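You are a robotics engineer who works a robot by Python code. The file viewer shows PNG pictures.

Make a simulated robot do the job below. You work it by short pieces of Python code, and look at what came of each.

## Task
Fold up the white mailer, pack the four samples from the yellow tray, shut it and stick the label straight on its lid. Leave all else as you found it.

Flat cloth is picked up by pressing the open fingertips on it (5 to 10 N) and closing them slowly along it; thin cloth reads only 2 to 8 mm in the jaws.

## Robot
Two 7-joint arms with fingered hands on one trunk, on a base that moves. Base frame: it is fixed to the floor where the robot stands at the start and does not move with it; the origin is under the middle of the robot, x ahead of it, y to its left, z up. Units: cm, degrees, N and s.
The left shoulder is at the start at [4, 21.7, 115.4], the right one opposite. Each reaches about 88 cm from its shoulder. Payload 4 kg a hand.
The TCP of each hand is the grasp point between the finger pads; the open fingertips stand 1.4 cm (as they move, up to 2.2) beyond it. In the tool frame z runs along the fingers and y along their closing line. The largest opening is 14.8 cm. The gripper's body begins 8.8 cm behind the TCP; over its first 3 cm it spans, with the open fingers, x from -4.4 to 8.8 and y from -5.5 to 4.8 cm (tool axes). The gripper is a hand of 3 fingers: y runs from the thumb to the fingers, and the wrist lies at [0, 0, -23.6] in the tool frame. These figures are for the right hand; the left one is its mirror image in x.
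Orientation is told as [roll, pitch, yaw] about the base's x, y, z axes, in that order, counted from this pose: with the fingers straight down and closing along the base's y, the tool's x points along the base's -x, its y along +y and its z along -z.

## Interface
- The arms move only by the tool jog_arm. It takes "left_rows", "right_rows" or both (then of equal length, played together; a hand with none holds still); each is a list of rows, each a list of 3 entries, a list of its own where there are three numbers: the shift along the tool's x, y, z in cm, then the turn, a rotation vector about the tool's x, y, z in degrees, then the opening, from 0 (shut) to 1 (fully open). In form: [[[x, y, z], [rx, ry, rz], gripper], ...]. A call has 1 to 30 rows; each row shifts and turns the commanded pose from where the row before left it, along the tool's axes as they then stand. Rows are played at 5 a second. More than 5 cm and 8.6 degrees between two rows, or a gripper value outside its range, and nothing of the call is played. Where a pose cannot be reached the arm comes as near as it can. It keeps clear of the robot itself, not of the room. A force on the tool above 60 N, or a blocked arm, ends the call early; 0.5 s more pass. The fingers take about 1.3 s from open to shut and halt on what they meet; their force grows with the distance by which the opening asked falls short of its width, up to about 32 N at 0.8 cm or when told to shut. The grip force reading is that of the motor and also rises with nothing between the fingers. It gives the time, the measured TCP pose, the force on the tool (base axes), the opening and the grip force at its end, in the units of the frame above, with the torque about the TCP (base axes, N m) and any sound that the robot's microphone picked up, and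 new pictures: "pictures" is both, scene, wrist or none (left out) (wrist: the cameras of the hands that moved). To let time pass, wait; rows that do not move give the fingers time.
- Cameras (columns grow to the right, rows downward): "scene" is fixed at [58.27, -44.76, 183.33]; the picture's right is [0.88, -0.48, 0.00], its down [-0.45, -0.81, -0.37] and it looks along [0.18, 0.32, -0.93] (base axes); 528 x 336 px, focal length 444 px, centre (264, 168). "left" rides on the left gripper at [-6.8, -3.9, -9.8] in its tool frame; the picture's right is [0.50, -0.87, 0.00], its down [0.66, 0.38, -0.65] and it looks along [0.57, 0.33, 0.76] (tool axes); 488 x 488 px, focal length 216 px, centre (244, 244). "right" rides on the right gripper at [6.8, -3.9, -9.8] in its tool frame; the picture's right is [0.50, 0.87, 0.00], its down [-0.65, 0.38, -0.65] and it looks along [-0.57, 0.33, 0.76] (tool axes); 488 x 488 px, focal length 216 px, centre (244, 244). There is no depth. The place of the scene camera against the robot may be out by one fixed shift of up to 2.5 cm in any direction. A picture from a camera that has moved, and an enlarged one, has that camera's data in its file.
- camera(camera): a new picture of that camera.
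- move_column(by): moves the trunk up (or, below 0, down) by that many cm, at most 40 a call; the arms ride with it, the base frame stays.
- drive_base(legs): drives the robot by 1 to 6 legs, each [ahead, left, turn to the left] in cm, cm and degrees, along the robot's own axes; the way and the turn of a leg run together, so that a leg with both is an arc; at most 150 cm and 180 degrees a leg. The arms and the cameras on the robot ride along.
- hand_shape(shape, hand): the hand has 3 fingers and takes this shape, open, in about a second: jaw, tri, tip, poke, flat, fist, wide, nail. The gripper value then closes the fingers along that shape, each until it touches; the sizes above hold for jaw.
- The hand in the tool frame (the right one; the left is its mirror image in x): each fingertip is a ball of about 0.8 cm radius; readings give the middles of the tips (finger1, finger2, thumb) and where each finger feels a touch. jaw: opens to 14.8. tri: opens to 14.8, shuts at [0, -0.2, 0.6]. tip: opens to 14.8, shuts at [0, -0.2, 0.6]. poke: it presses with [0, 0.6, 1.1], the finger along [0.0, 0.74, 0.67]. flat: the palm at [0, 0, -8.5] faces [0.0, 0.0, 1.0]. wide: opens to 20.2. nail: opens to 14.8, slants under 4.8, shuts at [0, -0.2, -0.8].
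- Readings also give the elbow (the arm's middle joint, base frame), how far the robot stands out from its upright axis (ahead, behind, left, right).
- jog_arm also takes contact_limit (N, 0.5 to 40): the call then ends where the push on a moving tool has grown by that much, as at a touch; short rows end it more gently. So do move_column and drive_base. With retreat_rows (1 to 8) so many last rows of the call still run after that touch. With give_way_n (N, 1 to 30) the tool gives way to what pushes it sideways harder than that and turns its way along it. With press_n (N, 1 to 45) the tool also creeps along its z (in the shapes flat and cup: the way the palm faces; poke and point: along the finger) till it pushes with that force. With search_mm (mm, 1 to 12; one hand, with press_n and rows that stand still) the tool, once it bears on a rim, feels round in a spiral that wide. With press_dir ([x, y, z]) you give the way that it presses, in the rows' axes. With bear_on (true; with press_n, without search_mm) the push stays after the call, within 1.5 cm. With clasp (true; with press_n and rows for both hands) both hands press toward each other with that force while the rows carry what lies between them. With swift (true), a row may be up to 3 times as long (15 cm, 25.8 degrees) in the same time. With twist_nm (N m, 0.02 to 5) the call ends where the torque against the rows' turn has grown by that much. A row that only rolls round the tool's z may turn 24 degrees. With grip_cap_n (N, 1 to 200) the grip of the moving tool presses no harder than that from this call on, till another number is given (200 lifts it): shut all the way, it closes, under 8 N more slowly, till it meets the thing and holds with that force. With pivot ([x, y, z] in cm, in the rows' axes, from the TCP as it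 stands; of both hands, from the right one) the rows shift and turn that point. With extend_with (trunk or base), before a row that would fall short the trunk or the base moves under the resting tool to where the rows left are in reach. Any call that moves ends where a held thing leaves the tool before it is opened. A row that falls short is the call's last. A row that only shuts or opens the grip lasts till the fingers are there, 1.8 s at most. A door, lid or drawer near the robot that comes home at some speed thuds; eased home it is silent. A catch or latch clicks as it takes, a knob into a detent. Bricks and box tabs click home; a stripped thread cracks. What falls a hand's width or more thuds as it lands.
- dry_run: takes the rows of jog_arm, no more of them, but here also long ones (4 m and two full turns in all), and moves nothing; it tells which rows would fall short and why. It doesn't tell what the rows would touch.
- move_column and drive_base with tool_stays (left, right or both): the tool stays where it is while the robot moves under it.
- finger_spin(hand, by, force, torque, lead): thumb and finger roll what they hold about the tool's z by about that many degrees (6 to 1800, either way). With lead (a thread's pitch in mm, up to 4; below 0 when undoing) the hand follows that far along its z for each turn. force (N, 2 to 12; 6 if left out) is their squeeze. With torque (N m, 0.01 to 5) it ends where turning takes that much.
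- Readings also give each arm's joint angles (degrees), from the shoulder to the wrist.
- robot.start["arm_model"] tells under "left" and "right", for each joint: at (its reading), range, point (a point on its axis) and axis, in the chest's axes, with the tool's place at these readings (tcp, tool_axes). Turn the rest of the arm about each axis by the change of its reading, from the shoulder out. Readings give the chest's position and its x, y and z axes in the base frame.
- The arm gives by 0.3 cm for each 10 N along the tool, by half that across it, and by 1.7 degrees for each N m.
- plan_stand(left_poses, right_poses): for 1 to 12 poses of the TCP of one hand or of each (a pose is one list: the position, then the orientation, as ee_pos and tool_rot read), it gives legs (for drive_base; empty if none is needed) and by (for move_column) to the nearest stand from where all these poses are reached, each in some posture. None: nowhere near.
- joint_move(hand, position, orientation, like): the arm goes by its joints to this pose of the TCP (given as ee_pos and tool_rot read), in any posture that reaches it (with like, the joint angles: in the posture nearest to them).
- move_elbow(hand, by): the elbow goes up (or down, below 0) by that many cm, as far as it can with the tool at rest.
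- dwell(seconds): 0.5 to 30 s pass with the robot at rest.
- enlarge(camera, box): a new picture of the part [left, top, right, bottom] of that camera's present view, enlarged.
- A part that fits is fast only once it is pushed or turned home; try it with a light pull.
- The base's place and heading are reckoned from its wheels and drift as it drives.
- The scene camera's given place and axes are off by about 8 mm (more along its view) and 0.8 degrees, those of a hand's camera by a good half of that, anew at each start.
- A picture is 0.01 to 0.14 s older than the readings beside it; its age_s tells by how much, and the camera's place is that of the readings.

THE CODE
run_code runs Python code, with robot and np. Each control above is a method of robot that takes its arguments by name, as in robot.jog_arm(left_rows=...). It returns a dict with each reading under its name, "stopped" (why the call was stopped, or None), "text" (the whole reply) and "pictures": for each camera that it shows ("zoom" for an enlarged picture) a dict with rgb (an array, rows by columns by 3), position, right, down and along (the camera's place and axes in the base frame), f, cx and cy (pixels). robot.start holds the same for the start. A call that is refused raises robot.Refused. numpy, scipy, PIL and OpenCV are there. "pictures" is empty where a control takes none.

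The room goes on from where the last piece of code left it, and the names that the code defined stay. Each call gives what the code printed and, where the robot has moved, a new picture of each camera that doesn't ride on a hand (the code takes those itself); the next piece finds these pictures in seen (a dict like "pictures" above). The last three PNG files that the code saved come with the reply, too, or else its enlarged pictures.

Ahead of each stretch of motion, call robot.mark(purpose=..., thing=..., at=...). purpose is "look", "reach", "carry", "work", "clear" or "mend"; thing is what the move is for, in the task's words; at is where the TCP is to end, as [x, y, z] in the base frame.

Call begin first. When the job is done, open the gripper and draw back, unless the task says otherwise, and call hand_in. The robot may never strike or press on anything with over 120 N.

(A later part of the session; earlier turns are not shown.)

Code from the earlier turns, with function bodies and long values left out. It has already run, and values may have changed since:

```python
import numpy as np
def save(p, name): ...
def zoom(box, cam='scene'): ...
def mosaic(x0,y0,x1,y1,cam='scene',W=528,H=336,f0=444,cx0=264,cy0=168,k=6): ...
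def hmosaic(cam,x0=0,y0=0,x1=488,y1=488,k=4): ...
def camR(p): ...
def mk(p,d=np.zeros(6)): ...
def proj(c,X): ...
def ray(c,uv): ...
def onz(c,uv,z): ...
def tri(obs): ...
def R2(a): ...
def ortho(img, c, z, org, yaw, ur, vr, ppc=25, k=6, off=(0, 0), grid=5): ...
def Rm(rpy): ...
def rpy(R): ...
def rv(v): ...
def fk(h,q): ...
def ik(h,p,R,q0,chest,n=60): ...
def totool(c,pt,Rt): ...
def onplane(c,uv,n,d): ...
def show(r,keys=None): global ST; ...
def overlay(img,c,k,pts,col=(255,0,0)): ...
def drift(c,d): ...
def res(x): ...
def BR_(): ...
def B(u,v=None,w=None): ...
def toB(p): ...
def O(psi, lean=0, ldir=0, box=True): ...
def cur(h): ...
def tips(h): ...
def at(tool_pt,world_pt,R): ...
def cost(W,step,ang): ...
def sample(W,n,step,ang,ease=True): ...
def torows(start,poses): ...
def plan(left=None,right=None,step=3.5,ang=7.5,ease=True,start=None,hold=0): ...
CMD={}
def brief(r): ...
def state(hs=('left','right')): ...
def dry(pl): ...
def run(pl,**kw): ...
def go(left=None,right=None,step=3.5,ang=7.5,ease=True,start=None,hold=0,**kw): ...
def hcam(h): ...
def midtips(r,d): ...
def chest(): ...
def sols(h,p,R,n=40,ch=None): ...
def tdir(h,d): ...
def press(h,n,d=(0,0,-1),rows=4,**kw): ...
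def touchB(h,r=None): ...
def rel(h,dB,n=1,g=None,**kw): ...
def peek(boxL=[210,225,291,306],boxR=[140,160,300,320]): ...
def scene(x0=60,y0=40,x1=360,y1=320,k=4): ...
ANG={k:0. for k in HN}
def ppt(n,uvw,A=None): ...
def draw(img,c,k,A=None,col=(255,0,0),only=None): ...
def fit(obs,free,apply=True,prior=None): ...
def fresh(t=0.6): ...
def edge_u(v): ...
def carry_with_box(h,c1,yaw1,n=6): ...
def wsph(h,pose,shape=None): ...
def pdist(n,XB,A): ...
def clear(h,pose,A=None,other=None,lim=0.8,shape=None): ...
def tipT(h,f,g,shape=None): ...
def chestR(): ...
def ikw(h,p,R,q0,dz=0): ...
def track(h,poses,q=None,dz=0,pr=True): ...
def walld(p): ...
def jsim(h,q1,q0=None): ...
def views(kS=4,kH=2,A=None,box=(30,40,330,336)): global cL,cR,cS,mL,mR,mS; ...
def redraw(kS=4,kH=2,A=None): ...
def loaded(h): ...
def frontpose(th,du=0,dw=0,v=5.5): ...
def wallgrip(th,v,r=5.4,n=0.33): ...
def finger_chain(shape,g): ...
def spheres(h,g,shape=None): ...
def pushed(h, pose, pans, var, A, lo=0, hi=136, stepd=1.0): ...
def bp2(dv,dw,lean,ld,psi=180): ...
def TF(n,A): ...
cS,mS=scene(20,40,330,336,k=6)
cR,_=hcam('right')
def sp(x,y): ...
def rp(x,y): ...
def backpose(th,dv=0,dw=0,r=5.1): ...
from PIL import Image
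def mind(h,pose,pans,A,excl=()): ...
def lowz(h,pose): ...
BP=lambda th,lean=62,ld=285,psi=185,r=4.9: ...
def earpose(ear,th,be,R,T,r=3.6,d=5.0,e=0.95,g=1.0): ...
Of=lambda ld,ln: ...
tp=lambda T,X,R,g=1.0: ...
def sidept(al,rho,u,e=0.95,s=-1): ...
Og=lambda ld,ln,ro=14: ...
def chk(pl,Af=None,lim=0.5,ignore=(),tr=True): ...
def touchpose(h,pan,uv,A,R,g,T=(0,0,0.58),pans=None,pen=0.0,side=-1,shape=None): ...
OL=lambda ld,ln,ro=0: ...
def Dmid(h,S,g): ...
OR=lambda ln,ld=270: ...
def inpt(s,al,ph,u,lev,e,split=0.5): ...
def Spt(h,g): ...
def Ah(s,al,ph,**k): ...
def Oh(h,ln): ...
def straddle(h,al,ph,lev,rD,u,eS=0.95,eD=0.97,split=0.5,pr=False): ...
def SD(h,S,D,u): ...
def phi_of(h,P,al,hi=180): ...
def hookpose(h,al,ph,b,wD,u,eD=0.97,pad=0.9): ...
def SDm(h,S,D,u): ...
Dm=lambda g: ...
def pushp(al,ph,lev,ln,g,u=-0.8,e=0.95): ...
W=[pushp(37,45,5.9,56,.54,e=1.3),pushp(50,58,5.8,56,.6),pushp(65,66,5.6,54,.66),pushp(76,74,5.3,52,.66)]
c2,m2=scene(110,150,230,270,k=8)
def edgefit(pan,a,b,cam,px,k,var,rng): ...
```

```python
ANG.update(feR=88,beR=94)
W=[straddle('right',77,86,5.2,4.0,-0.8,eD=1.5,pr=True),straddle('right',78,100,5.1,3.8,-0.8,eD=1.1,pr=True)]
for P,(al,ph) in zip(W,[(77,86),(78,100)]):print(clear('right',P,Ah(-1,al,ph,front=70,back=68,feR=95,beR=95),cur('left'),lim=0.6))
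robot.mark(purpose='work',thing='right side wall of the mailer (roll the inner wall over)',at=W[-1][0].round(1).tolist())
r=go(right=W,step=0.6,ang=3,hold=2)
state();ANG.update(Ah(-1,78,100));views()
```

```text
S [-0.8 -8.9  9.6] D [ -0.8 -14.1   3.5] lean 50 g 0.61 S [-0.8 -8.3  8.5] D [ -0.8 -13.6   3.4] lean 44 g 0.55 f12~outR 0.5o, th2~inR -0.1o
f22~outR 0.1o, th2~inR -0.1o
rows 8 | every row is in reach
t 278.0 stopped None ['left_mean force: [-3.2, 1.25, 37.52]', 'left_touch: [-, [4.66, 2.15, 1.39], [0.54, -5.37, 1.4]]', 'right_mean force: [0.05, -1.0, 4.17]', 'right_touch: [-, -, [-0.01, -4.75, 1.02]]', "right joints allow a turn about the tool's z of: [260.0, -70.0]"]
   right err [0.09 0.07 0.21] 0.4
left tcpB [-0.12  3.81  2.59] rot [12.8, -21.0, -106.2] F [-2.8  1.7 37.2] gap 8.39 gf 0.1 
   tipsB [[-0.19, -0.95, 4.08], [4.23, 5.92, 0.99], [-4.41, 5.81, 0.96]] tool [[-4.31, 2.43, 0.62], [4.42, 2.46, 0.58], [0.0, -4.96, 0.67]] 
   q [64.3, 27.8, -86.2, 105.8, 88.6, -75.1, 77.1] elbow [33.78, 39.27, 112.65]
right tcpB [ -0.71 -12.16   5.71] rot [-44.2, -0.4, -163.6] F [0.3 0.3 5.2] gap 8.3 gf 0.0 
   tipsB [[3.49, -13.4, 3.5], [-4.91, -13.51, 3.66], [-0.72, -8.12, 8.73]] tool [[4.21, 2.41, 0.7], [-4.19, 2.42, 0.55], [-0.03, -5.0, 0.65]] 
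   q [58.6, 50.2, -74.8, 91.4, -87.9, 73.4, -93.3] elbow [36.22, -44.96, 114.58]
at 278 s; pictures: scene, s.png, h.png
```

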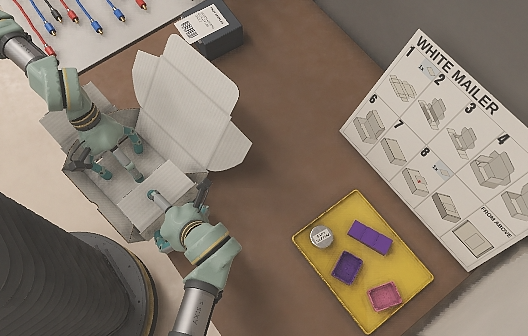

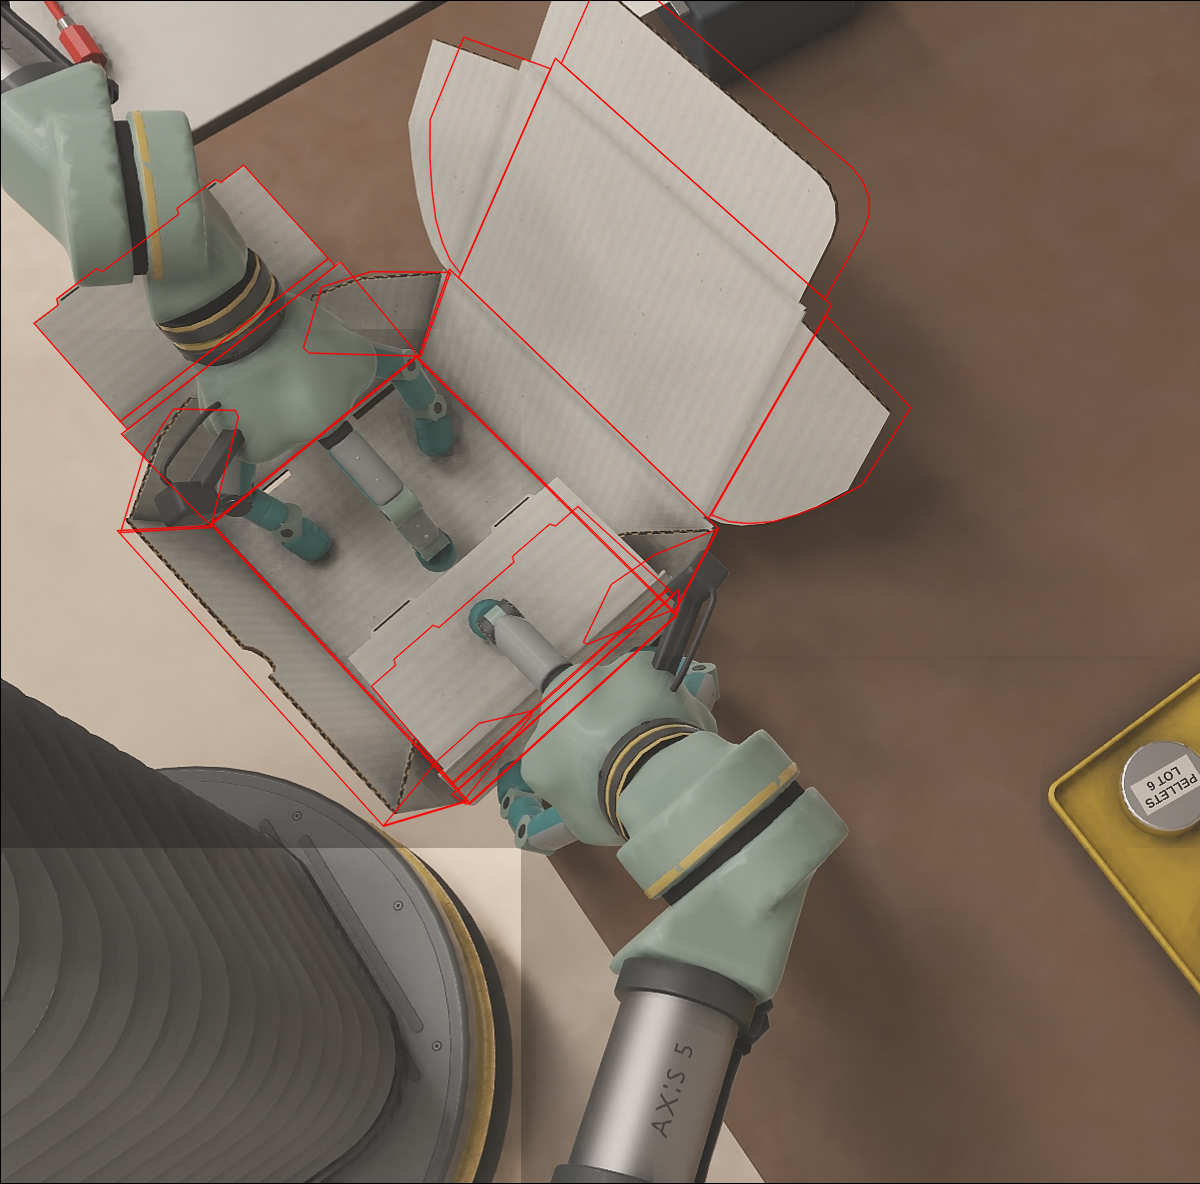

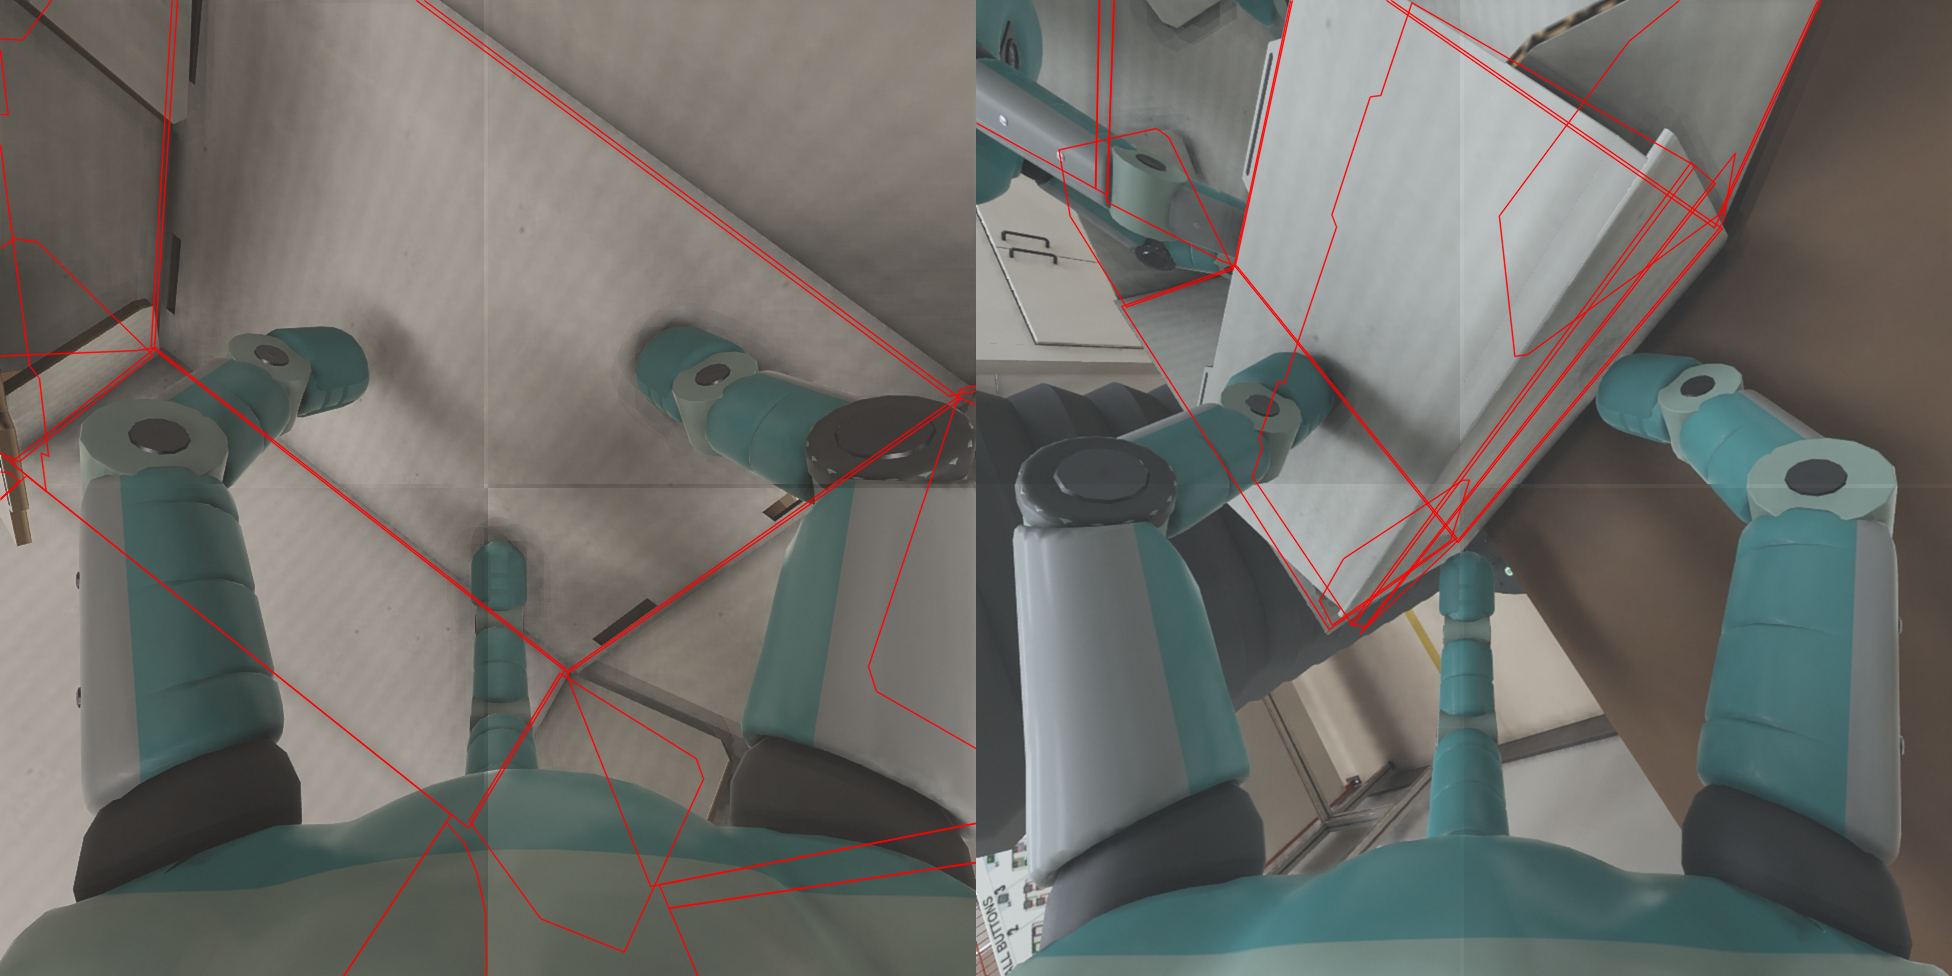

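```python
obs=[('front',(-14.64,11.5),cS,(129,520),4),('front',(-14.64,-11.5),cS,(396,812),4),('back',(14.64,-11.5),cS,(712,527),4),('back',(14.64,11.5),cS,(444,271),4),('lid',(29.57,-10.67),cS,(806,307),4),('lid',(29.57,10.67),cS,(522,62),4),
('inR',(7.03,-26.33),cS,(557,478),4),('inR',(-7.03,-26.33),cS,(349,659),4),('outR',(7.75,-18.87),cS,(665,570),4),('outR',(7.75,-18.87),cR,(1668-976,129),2),('inR',(7.33,-19.45),cR,(1648-976,155),2),('inR',(2.7,-26.63),cR,(1243-976,188),2),('inR',(5.3,-26.63),cR,(1271-976,40),2)]
fit(obs,['front','back','lid','outR','topR','inR'],prior={'topR':(45,10)})
print(edgefit('beR',(14.45,-11.5),(14.16,-16.14),cS,(625,534),4,'beR',np.arange(60,140)))
print(edgefit('feR',(-14.45,-11.5),(-14.16,-16.14),cS,(413,744),4,'feR',np.arange(60,140)))
print(edgefit('beR',(14.16,-16.14),(12.88,-18.62),cR,(1512-976,62),2,'beR',np.arange(60,140)))
redraw()
```

```text
{'front': np.float64(65.91), 'back': np.float64(55.51), 'lid': np.float64(-1.6), 'outR': np.float64(86.5), 'topR': np.float64(40.54), 'inR': np.float64(37.14)} res cm [0.21 0.09 0.23 0.03 0.34 0.15 0.39 0.36 0.29 0.38 0.6  0.47 0.28]
(np.int64(120), np.float64(1.66))
(np.int64(118), np.float64(0.09))
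(np.int64(116), np.float64(0.99))
at 278 s; pictures: s.png, h.png
```

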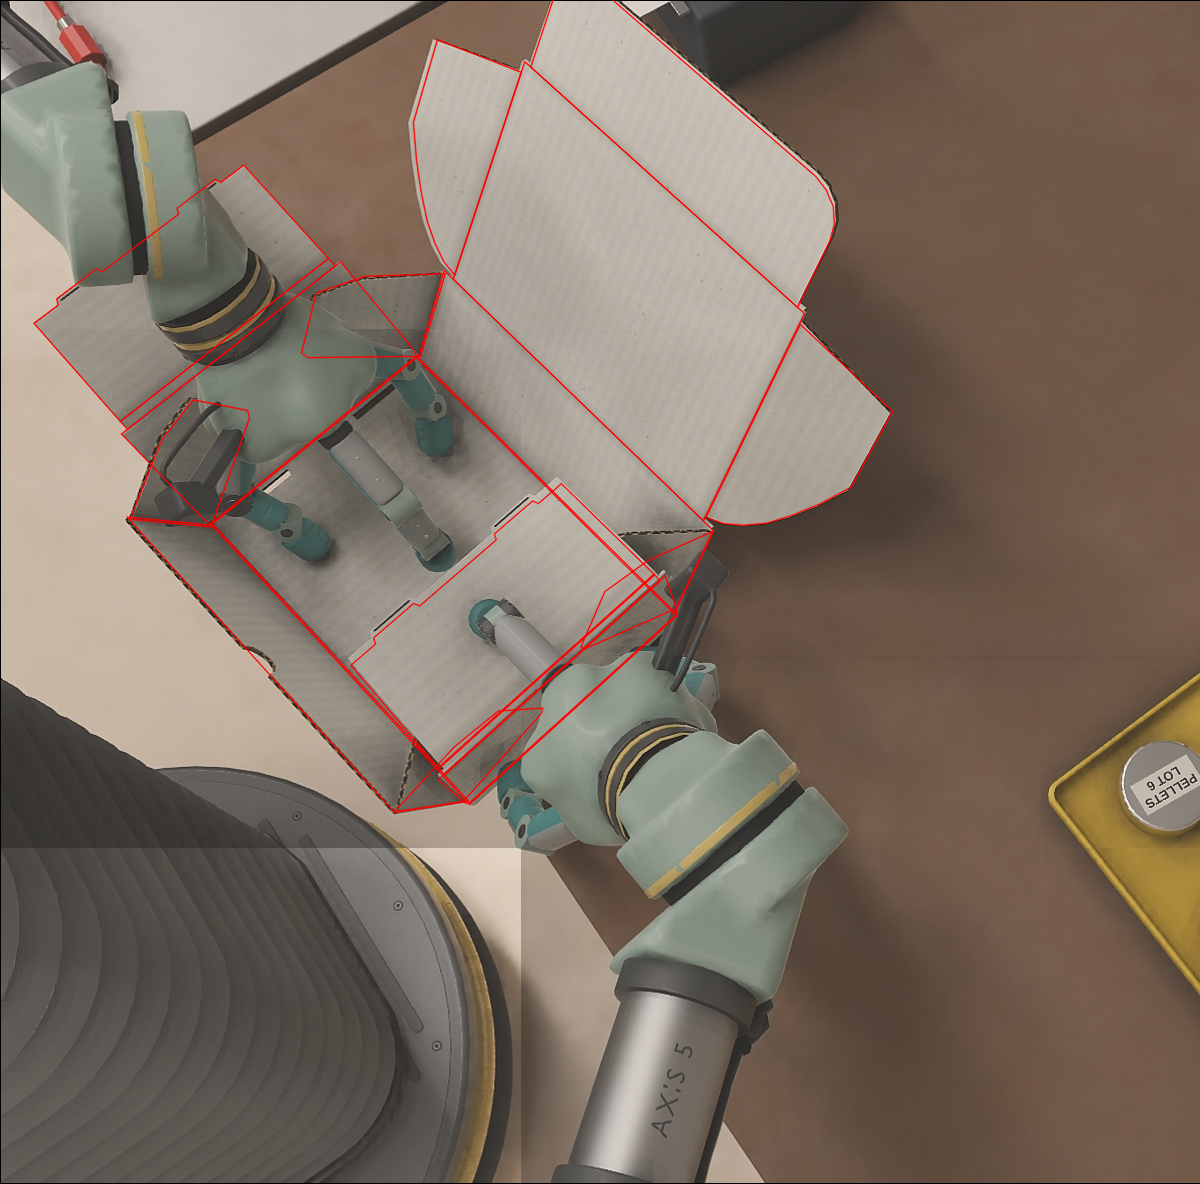

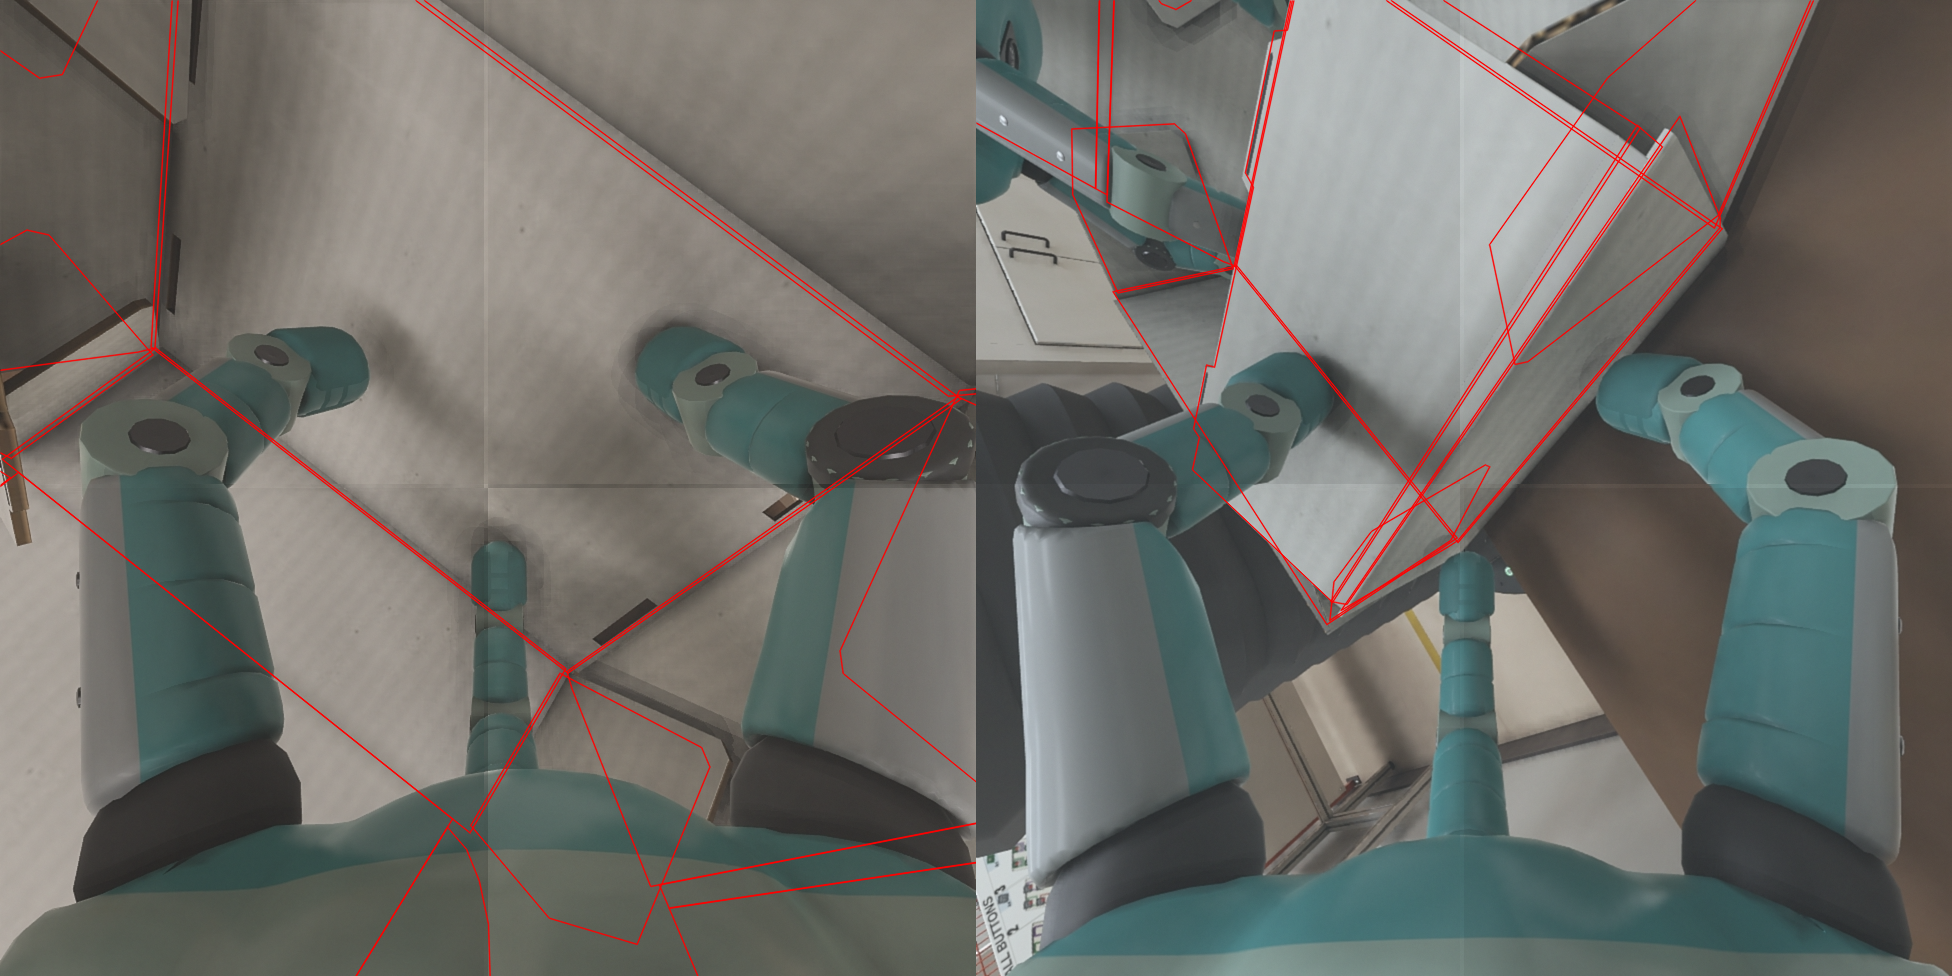

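```python
ANG.update(feR=118,beR=118)
W=[straddle('right',85,93,4.4,3.6,-0.6,eD=1.1,pr=True),straddle('right',85,106,4.4,3.5,-0.4,eD=1.05,pr=True)]
for P,(al,ph) in zip(W,[(85,93),(85,106)]):print(clear('right',P,Ah(-1,al,ph,front=78,back=72,feR=115,beR=115,lid=0),cur('left'),lim=0.6))
robot.mark(purpose='work',thing='right side wall of the mailer (roll the inner wall over)',at=W[-1][0].round(1).tolist())
r=go(right=W,step=0.4,ang=2.5,hold=2,contact_limit=14)
state();ANG.update(Ah(-1,85,106));views()
```

```text
S [-0.6 -8.2  8.6] D [ -0.6 -13.1   3.4] lean 46 g 0.53 S [-0.4 -8.   7.6] D [ -0.4 -13.1   3.3] lean 40 g 0.49 f22~outR 0.1o, th2~inR -0.1o
f12~outR 0.0o, th2~inR -0.1o
rows 7 | every row is in reach
t 280.1 stopped None ['left_mean force: [-2.07, 0.4, 36.7]', 'left_touch: [-, [4.69, 2.18, 1.38], [0.41, -5.26, 1.41]]', 'right_mean force: [-4.27, 0.21, 9.88]', 'right_touch: [-, -, [-0.01, -4.71, 1.04]]', "right joints allow a turn about the tool's z of: [260.0, -80.0]"]
   right err [-0.15  0.12  0.3 ] 1.0
left tcpB [-0.07  3.92  2.5 ] rot [13.1, -21.0, -106.2] F [-1.7  0.5 36.6] gap 8.35 gf 0.0 
   tipsB [[-0.13, -0.83, 4.0], [4.42, 5.93, 0.98], [-4.27, 5.88, 0.93]] tool [[-4.31, 2.43, 0.62], [4.38, 2.64, 0.56], [-0.01, -4.86, 0.61]] 
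   q [64.2, 27.8, -86.2, 105.7, 88.3, -75.0, 77.1] elbow [34.01, 39.39, 112.72]
right tcpB [ -0.55 -11.61   5.48] rot [-41.1, 0.6, -163.2] F [-4.6  2.4 11. ] gap 7.75 gf 0.1 
   tipsB [[3.3, -12.86, 3.62], [-4.33, -12.91, 3.55], [-0.64, -7.42, 8.28]] tool [[3.82, 2.21, 0.6], [-3.81, 2.2, 0.59], [-0.03, -5.0, 0.65]] 
   q [60.1, 49.3, -76.3, 93.1, -91.8, 72.8, -89.5] elbow [37.24, -44.23, 114.77]
at 280 s; pictures: scene, s.png, h.png
```

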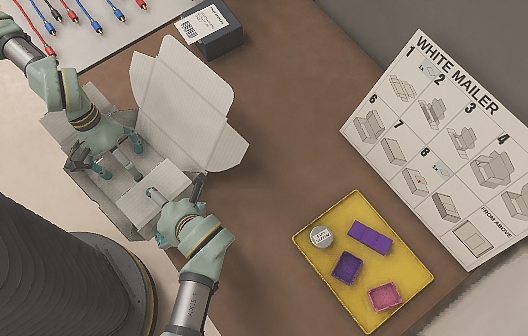

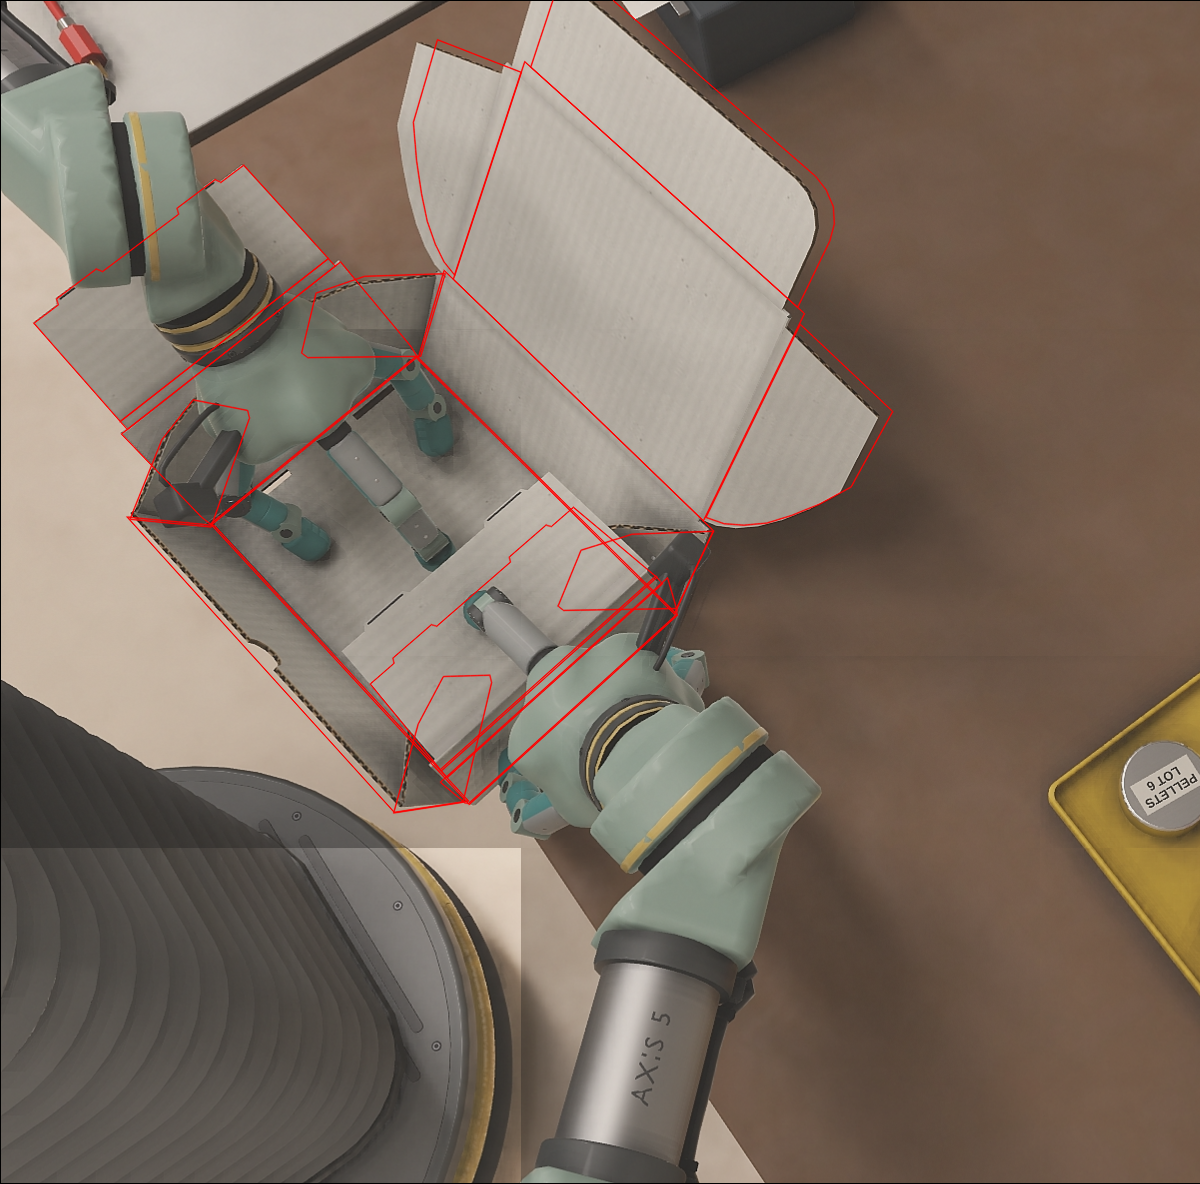

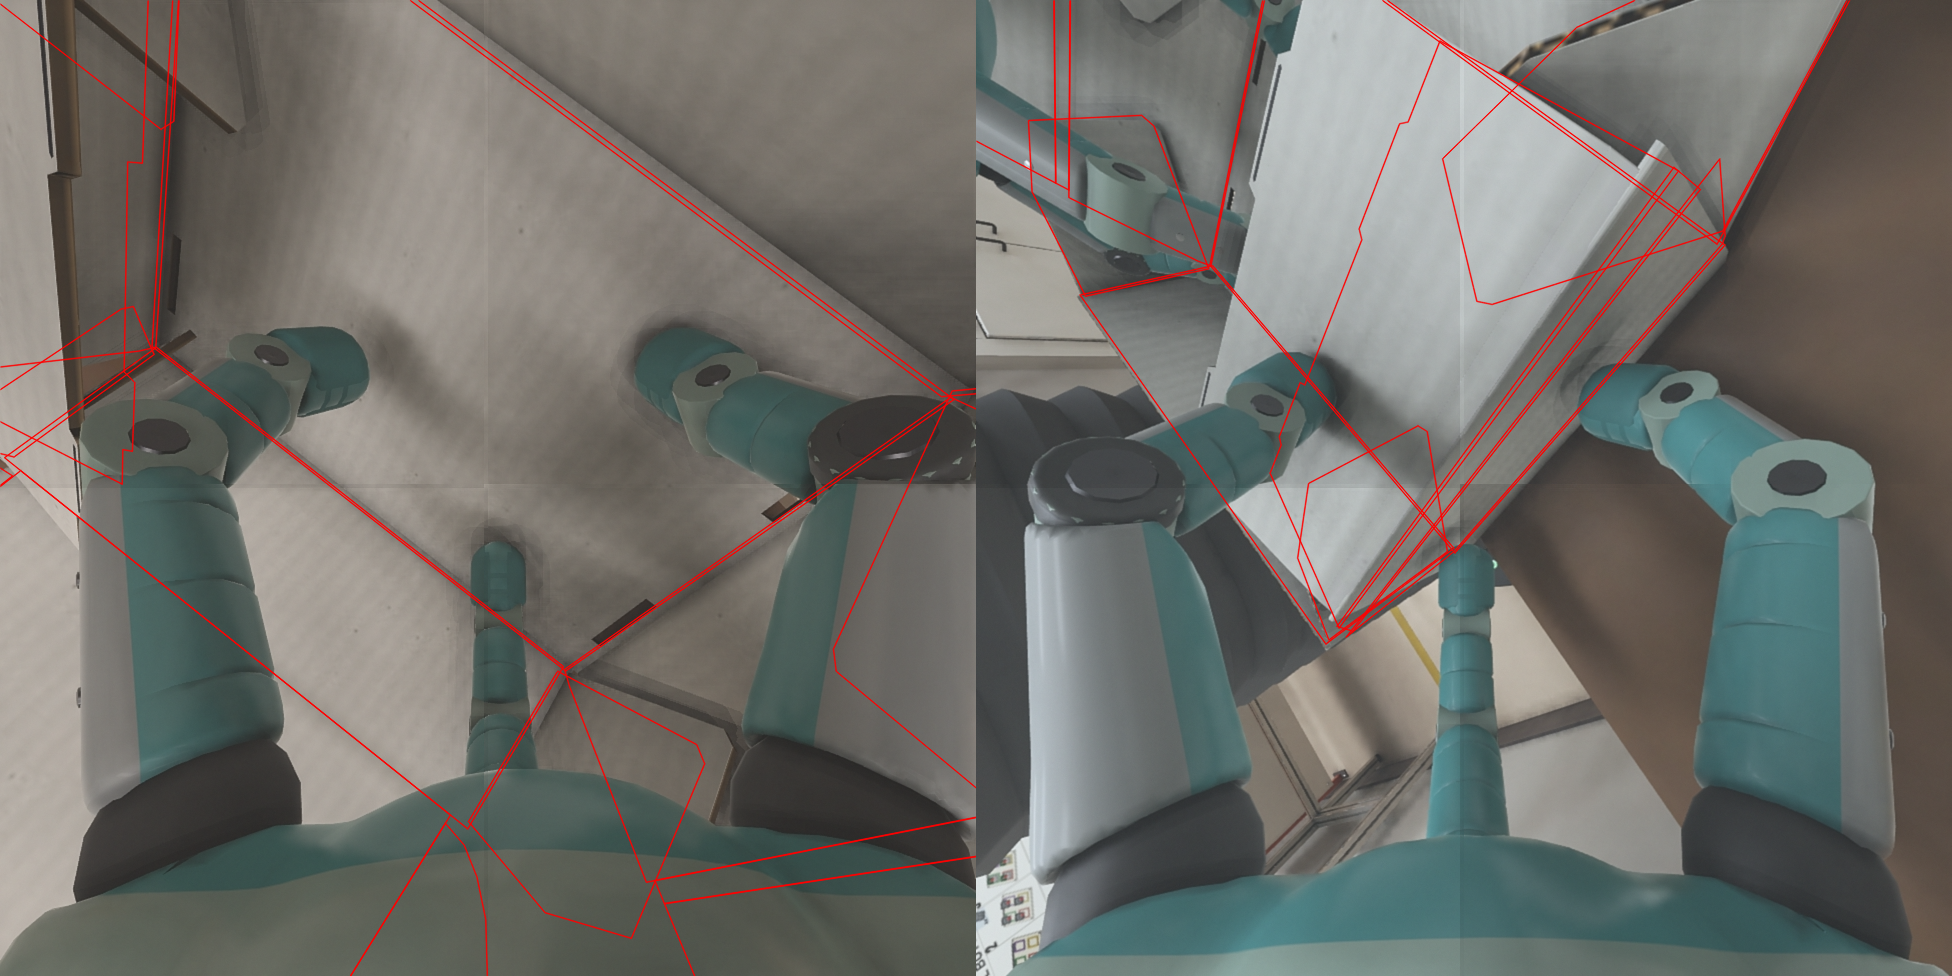

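```python
P0=CMD['right']
P1=(P0[0]+BR_()@np.array([-0.4,-1.9,-1.0]),P0[1],P0[2])
print(clear('right',P1,Ah(-1,78,108,front=76,back=70,feR=120,beR=120,lid=0),cur('left'),lim=0.6))
robot.mark(purpose='work',thing='right side wall of the mailer (roll the inner wall over)',at=P1[0].round(1).tolist())
r=go(right=[P1],start={'right':P0},step=0.3,ang=2.5,hold=2,contact_limit=16)
state();ANG.update(Ah(-1,80,100,front=72,back=62));views()
```

```text
th2~inR -1.0o
rows 11 | every row is in reach
t 282.9 stopped stopped in row 11 (right hand): the force on the tool changed by as much as was asked; the commanded pose now lies on the row's line, as far along as the tool got ['left_mean force: [-1.28, -0.79, 36.12]', 'left_touch: [-, [4.7, 2.05, 1.5], [0.57, -5.44, 1.22]]', 'right_mean force: [-2.62, 7.16, 26.67]', 'right_touch: [-, -, [-0.38, -3.75, 1.32]]', "right joints allow a turn about the tool's z of: [260.0, -70.0]", "stopped in row 11 (right hand): the force on the tool changed by as much as was asked; the commanded pose now lies on the row's line, as far along as the tool got"]
   right err [0.27 0.84 2.09] 3.8
left tcpB [0.06 3.95 2.5 ] rot [13.2, -21.0, -106.1] F [-1.5  0.8 34.9] gap 8.38 gf 0.1 
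   tipsB [[0.0, -0.81, 4.0], [4.48, 6.09, 0.93], [-4.25, 6.07, 1.01]] tool [[-4.31, 2.43, 0.62], [4.47, 2.52, 0.56], [0.04, -5.01, 0.45]] 
   q [64.1, 27.7, -86.2, 105.8, 87.8, -74.9, 77.3] elbow [34.08, 39.39, 112.41]
right tcpB [ -0.53 -12.8    6.27] rot [-44.0, 1.2, -163.2] F [-2.1  3.9 18.9] gap 6.64 gf 0.0 
   tipsB [[3.34, -13.94, 4.39], [-4.29, -14.0, 4.24], [-0.61, -9.8, 8.56]] tool [[3.82, 2.21, 0.6], [-3.81, 2.2, 0.59], [-0.01, -3.74, 0.44]] 
   q [59.1, 50.7, -74.6, 91.1, -87.7, 73.8, -94.9] elbow [36.4, -45.0, 114.76]
at 283 s; pictures: scene, s.png, h.png
```

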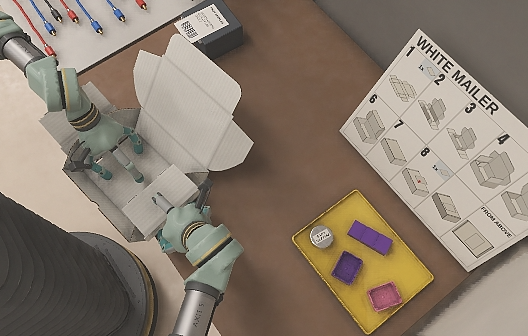

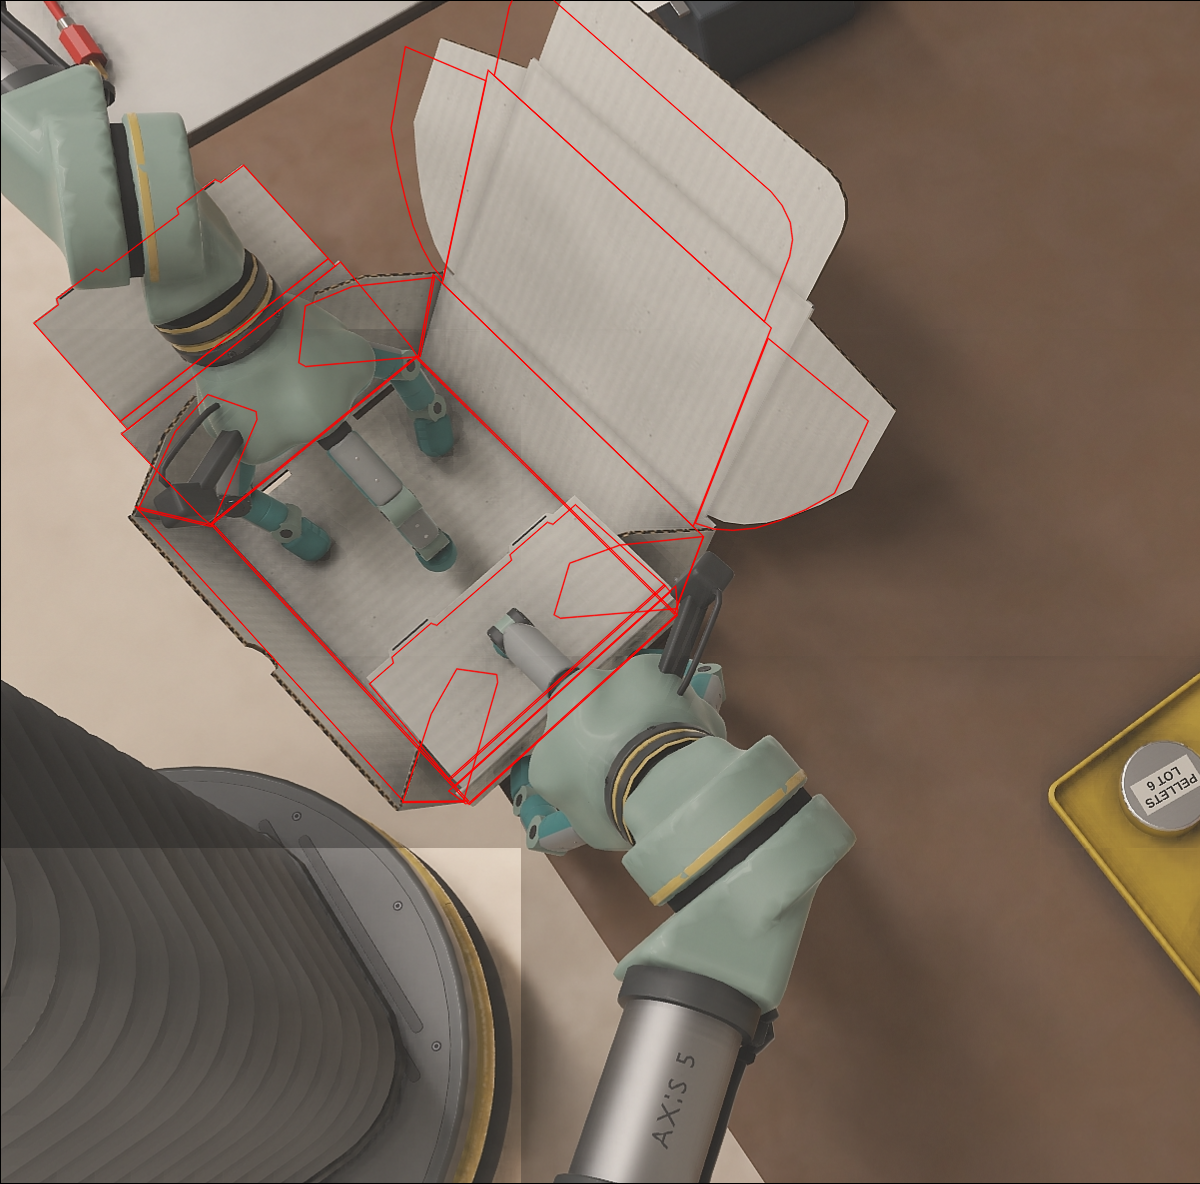

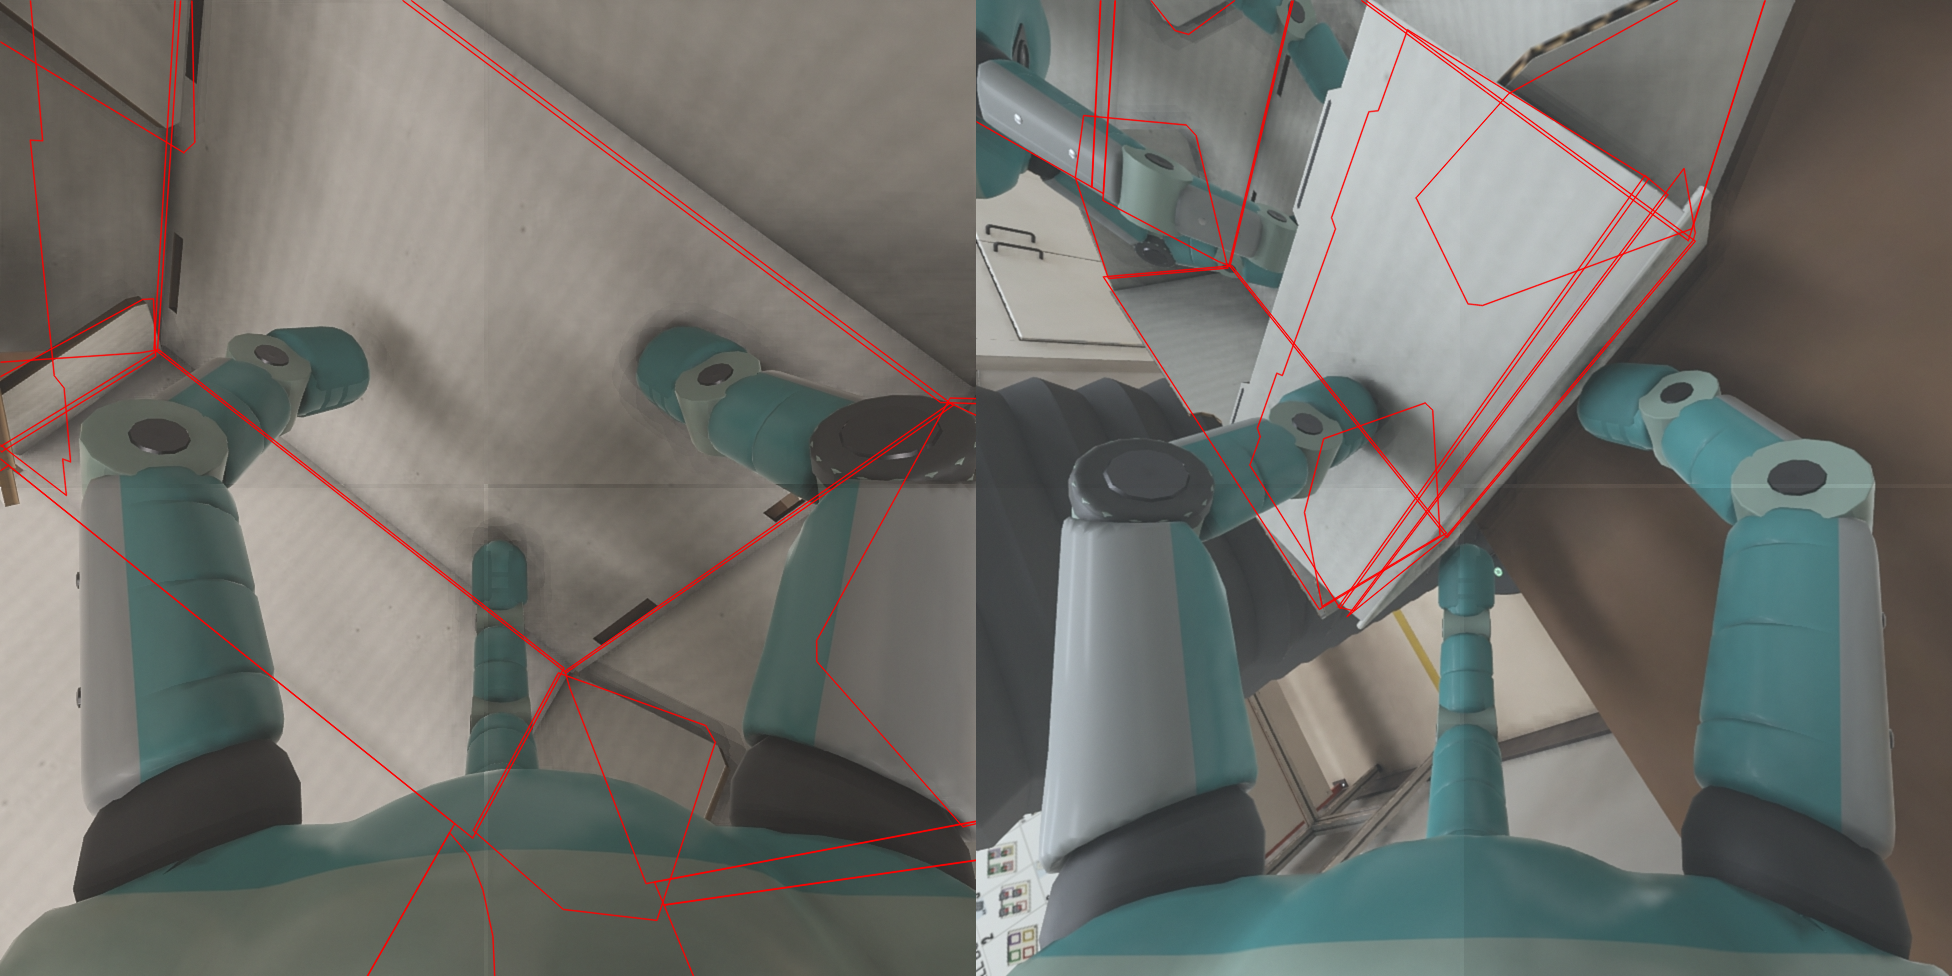

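```python
obs=[('front',(-14.64,11.5),cS,(131,517),4),('front',(-14.64,-11.5),cS,(398,810),4),('back',(14.64,-11.5),cS,(714,527),4),('back',(14.64,11.5),cS,(445,272),4),('lid',(29.57,-10.67),cS,(813,305),4),('lid',(29.57,10.67),cS,(532,59),4),
('inR',(7.03,-26.33),cS,(574,496),4),('inR',(-7.03,-26.33),cS,(366,676),4),('outR',(7.75,-18.87),cR,(1702-976,187),2),('inR',(7.33,-19.45),cR,(1682-976,209),2),('inR',(2.7,-26.63),cR,(1291-976,220),2),('inR',(5.3,-26.63),cR,(1329-976,90),2),
('base',(-7.65,11.7),cS,(211,524),4),('base',(7.65,11.7),cS,(419,357),4),('base',(-7.65,-11.7),cS,(469,803),4)]
fit(obs,['front','back','lid','outR','topR','inR'],prior={'topR':(45,10)})
ANG.update(feR=116,beR=116)
print(edgefit('beL',(14.45,11.5),(14.16,16.14),cS,(370,275),4,'beL',np.arange(50,100)))
print(edgefit('feL',(-14.45,11.5),(-14.16,16.14),cS,(160,447),4,'feL',np.arange(50,100)))
redraw()
S,N=spheres('left',0.1);print(sorted(set(N)));print([(n,S[i].round(1).tolist()) for i,n in enumerate(N) if n[:2] not in('f1','f2','th')][:60])
```

```text
{'front': np.float64(67.38), 'back': np.float64(54.79), 'lid': np.float64(-3.02), 'outR': np.float64(76.36), 'topR': np.float64(48.65), 'inR': np.float64(41.24)} res cm [0.18 0.08 0.19 0.12 0.29 0.13 0.37 0.44 0.1  0.42 0.23 0.07 0.03 0.16
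 0.09]
(np.int64(68), np.float64(0.07))
(np.int64(68), np.float64(0.13))
['body', 'cam', 'f10', 'f11', 'f12', 'f20', 'f21', 'f22', 'th0', 'th1', 'th2', 'wrist-12', 'wrist-15', 'wrist-18', 'wrist-21', 'wrist-23.6']
[('body', [-2.9, 1.6, -10.8, 2.2]), ('body', [2.9, 1.6, -10.8, 2.2]), ('body', [0.0, -3.3, -10.8, 2.2]), ('wrist-12', [0.0, 0.0, -12.0, 3.9]), ('wrist-15', [0.0, 0.0, -15.0, 3.4]), ('wrist-18', [0.0, 0.0, -18.0, 3.4]), ('wrist-21', [0.0, 0.0, -21.0, 4.8]), ('wrist-23.6', [0.0, 0.0, -23.6, 5.6]), ('cam', [-7.3, -4.2, -10.7, 1.9]), ('cam', [-4.8, -2.8, -11.8, 1.0])]
at 283 s; pictures: s.png, h.png
```

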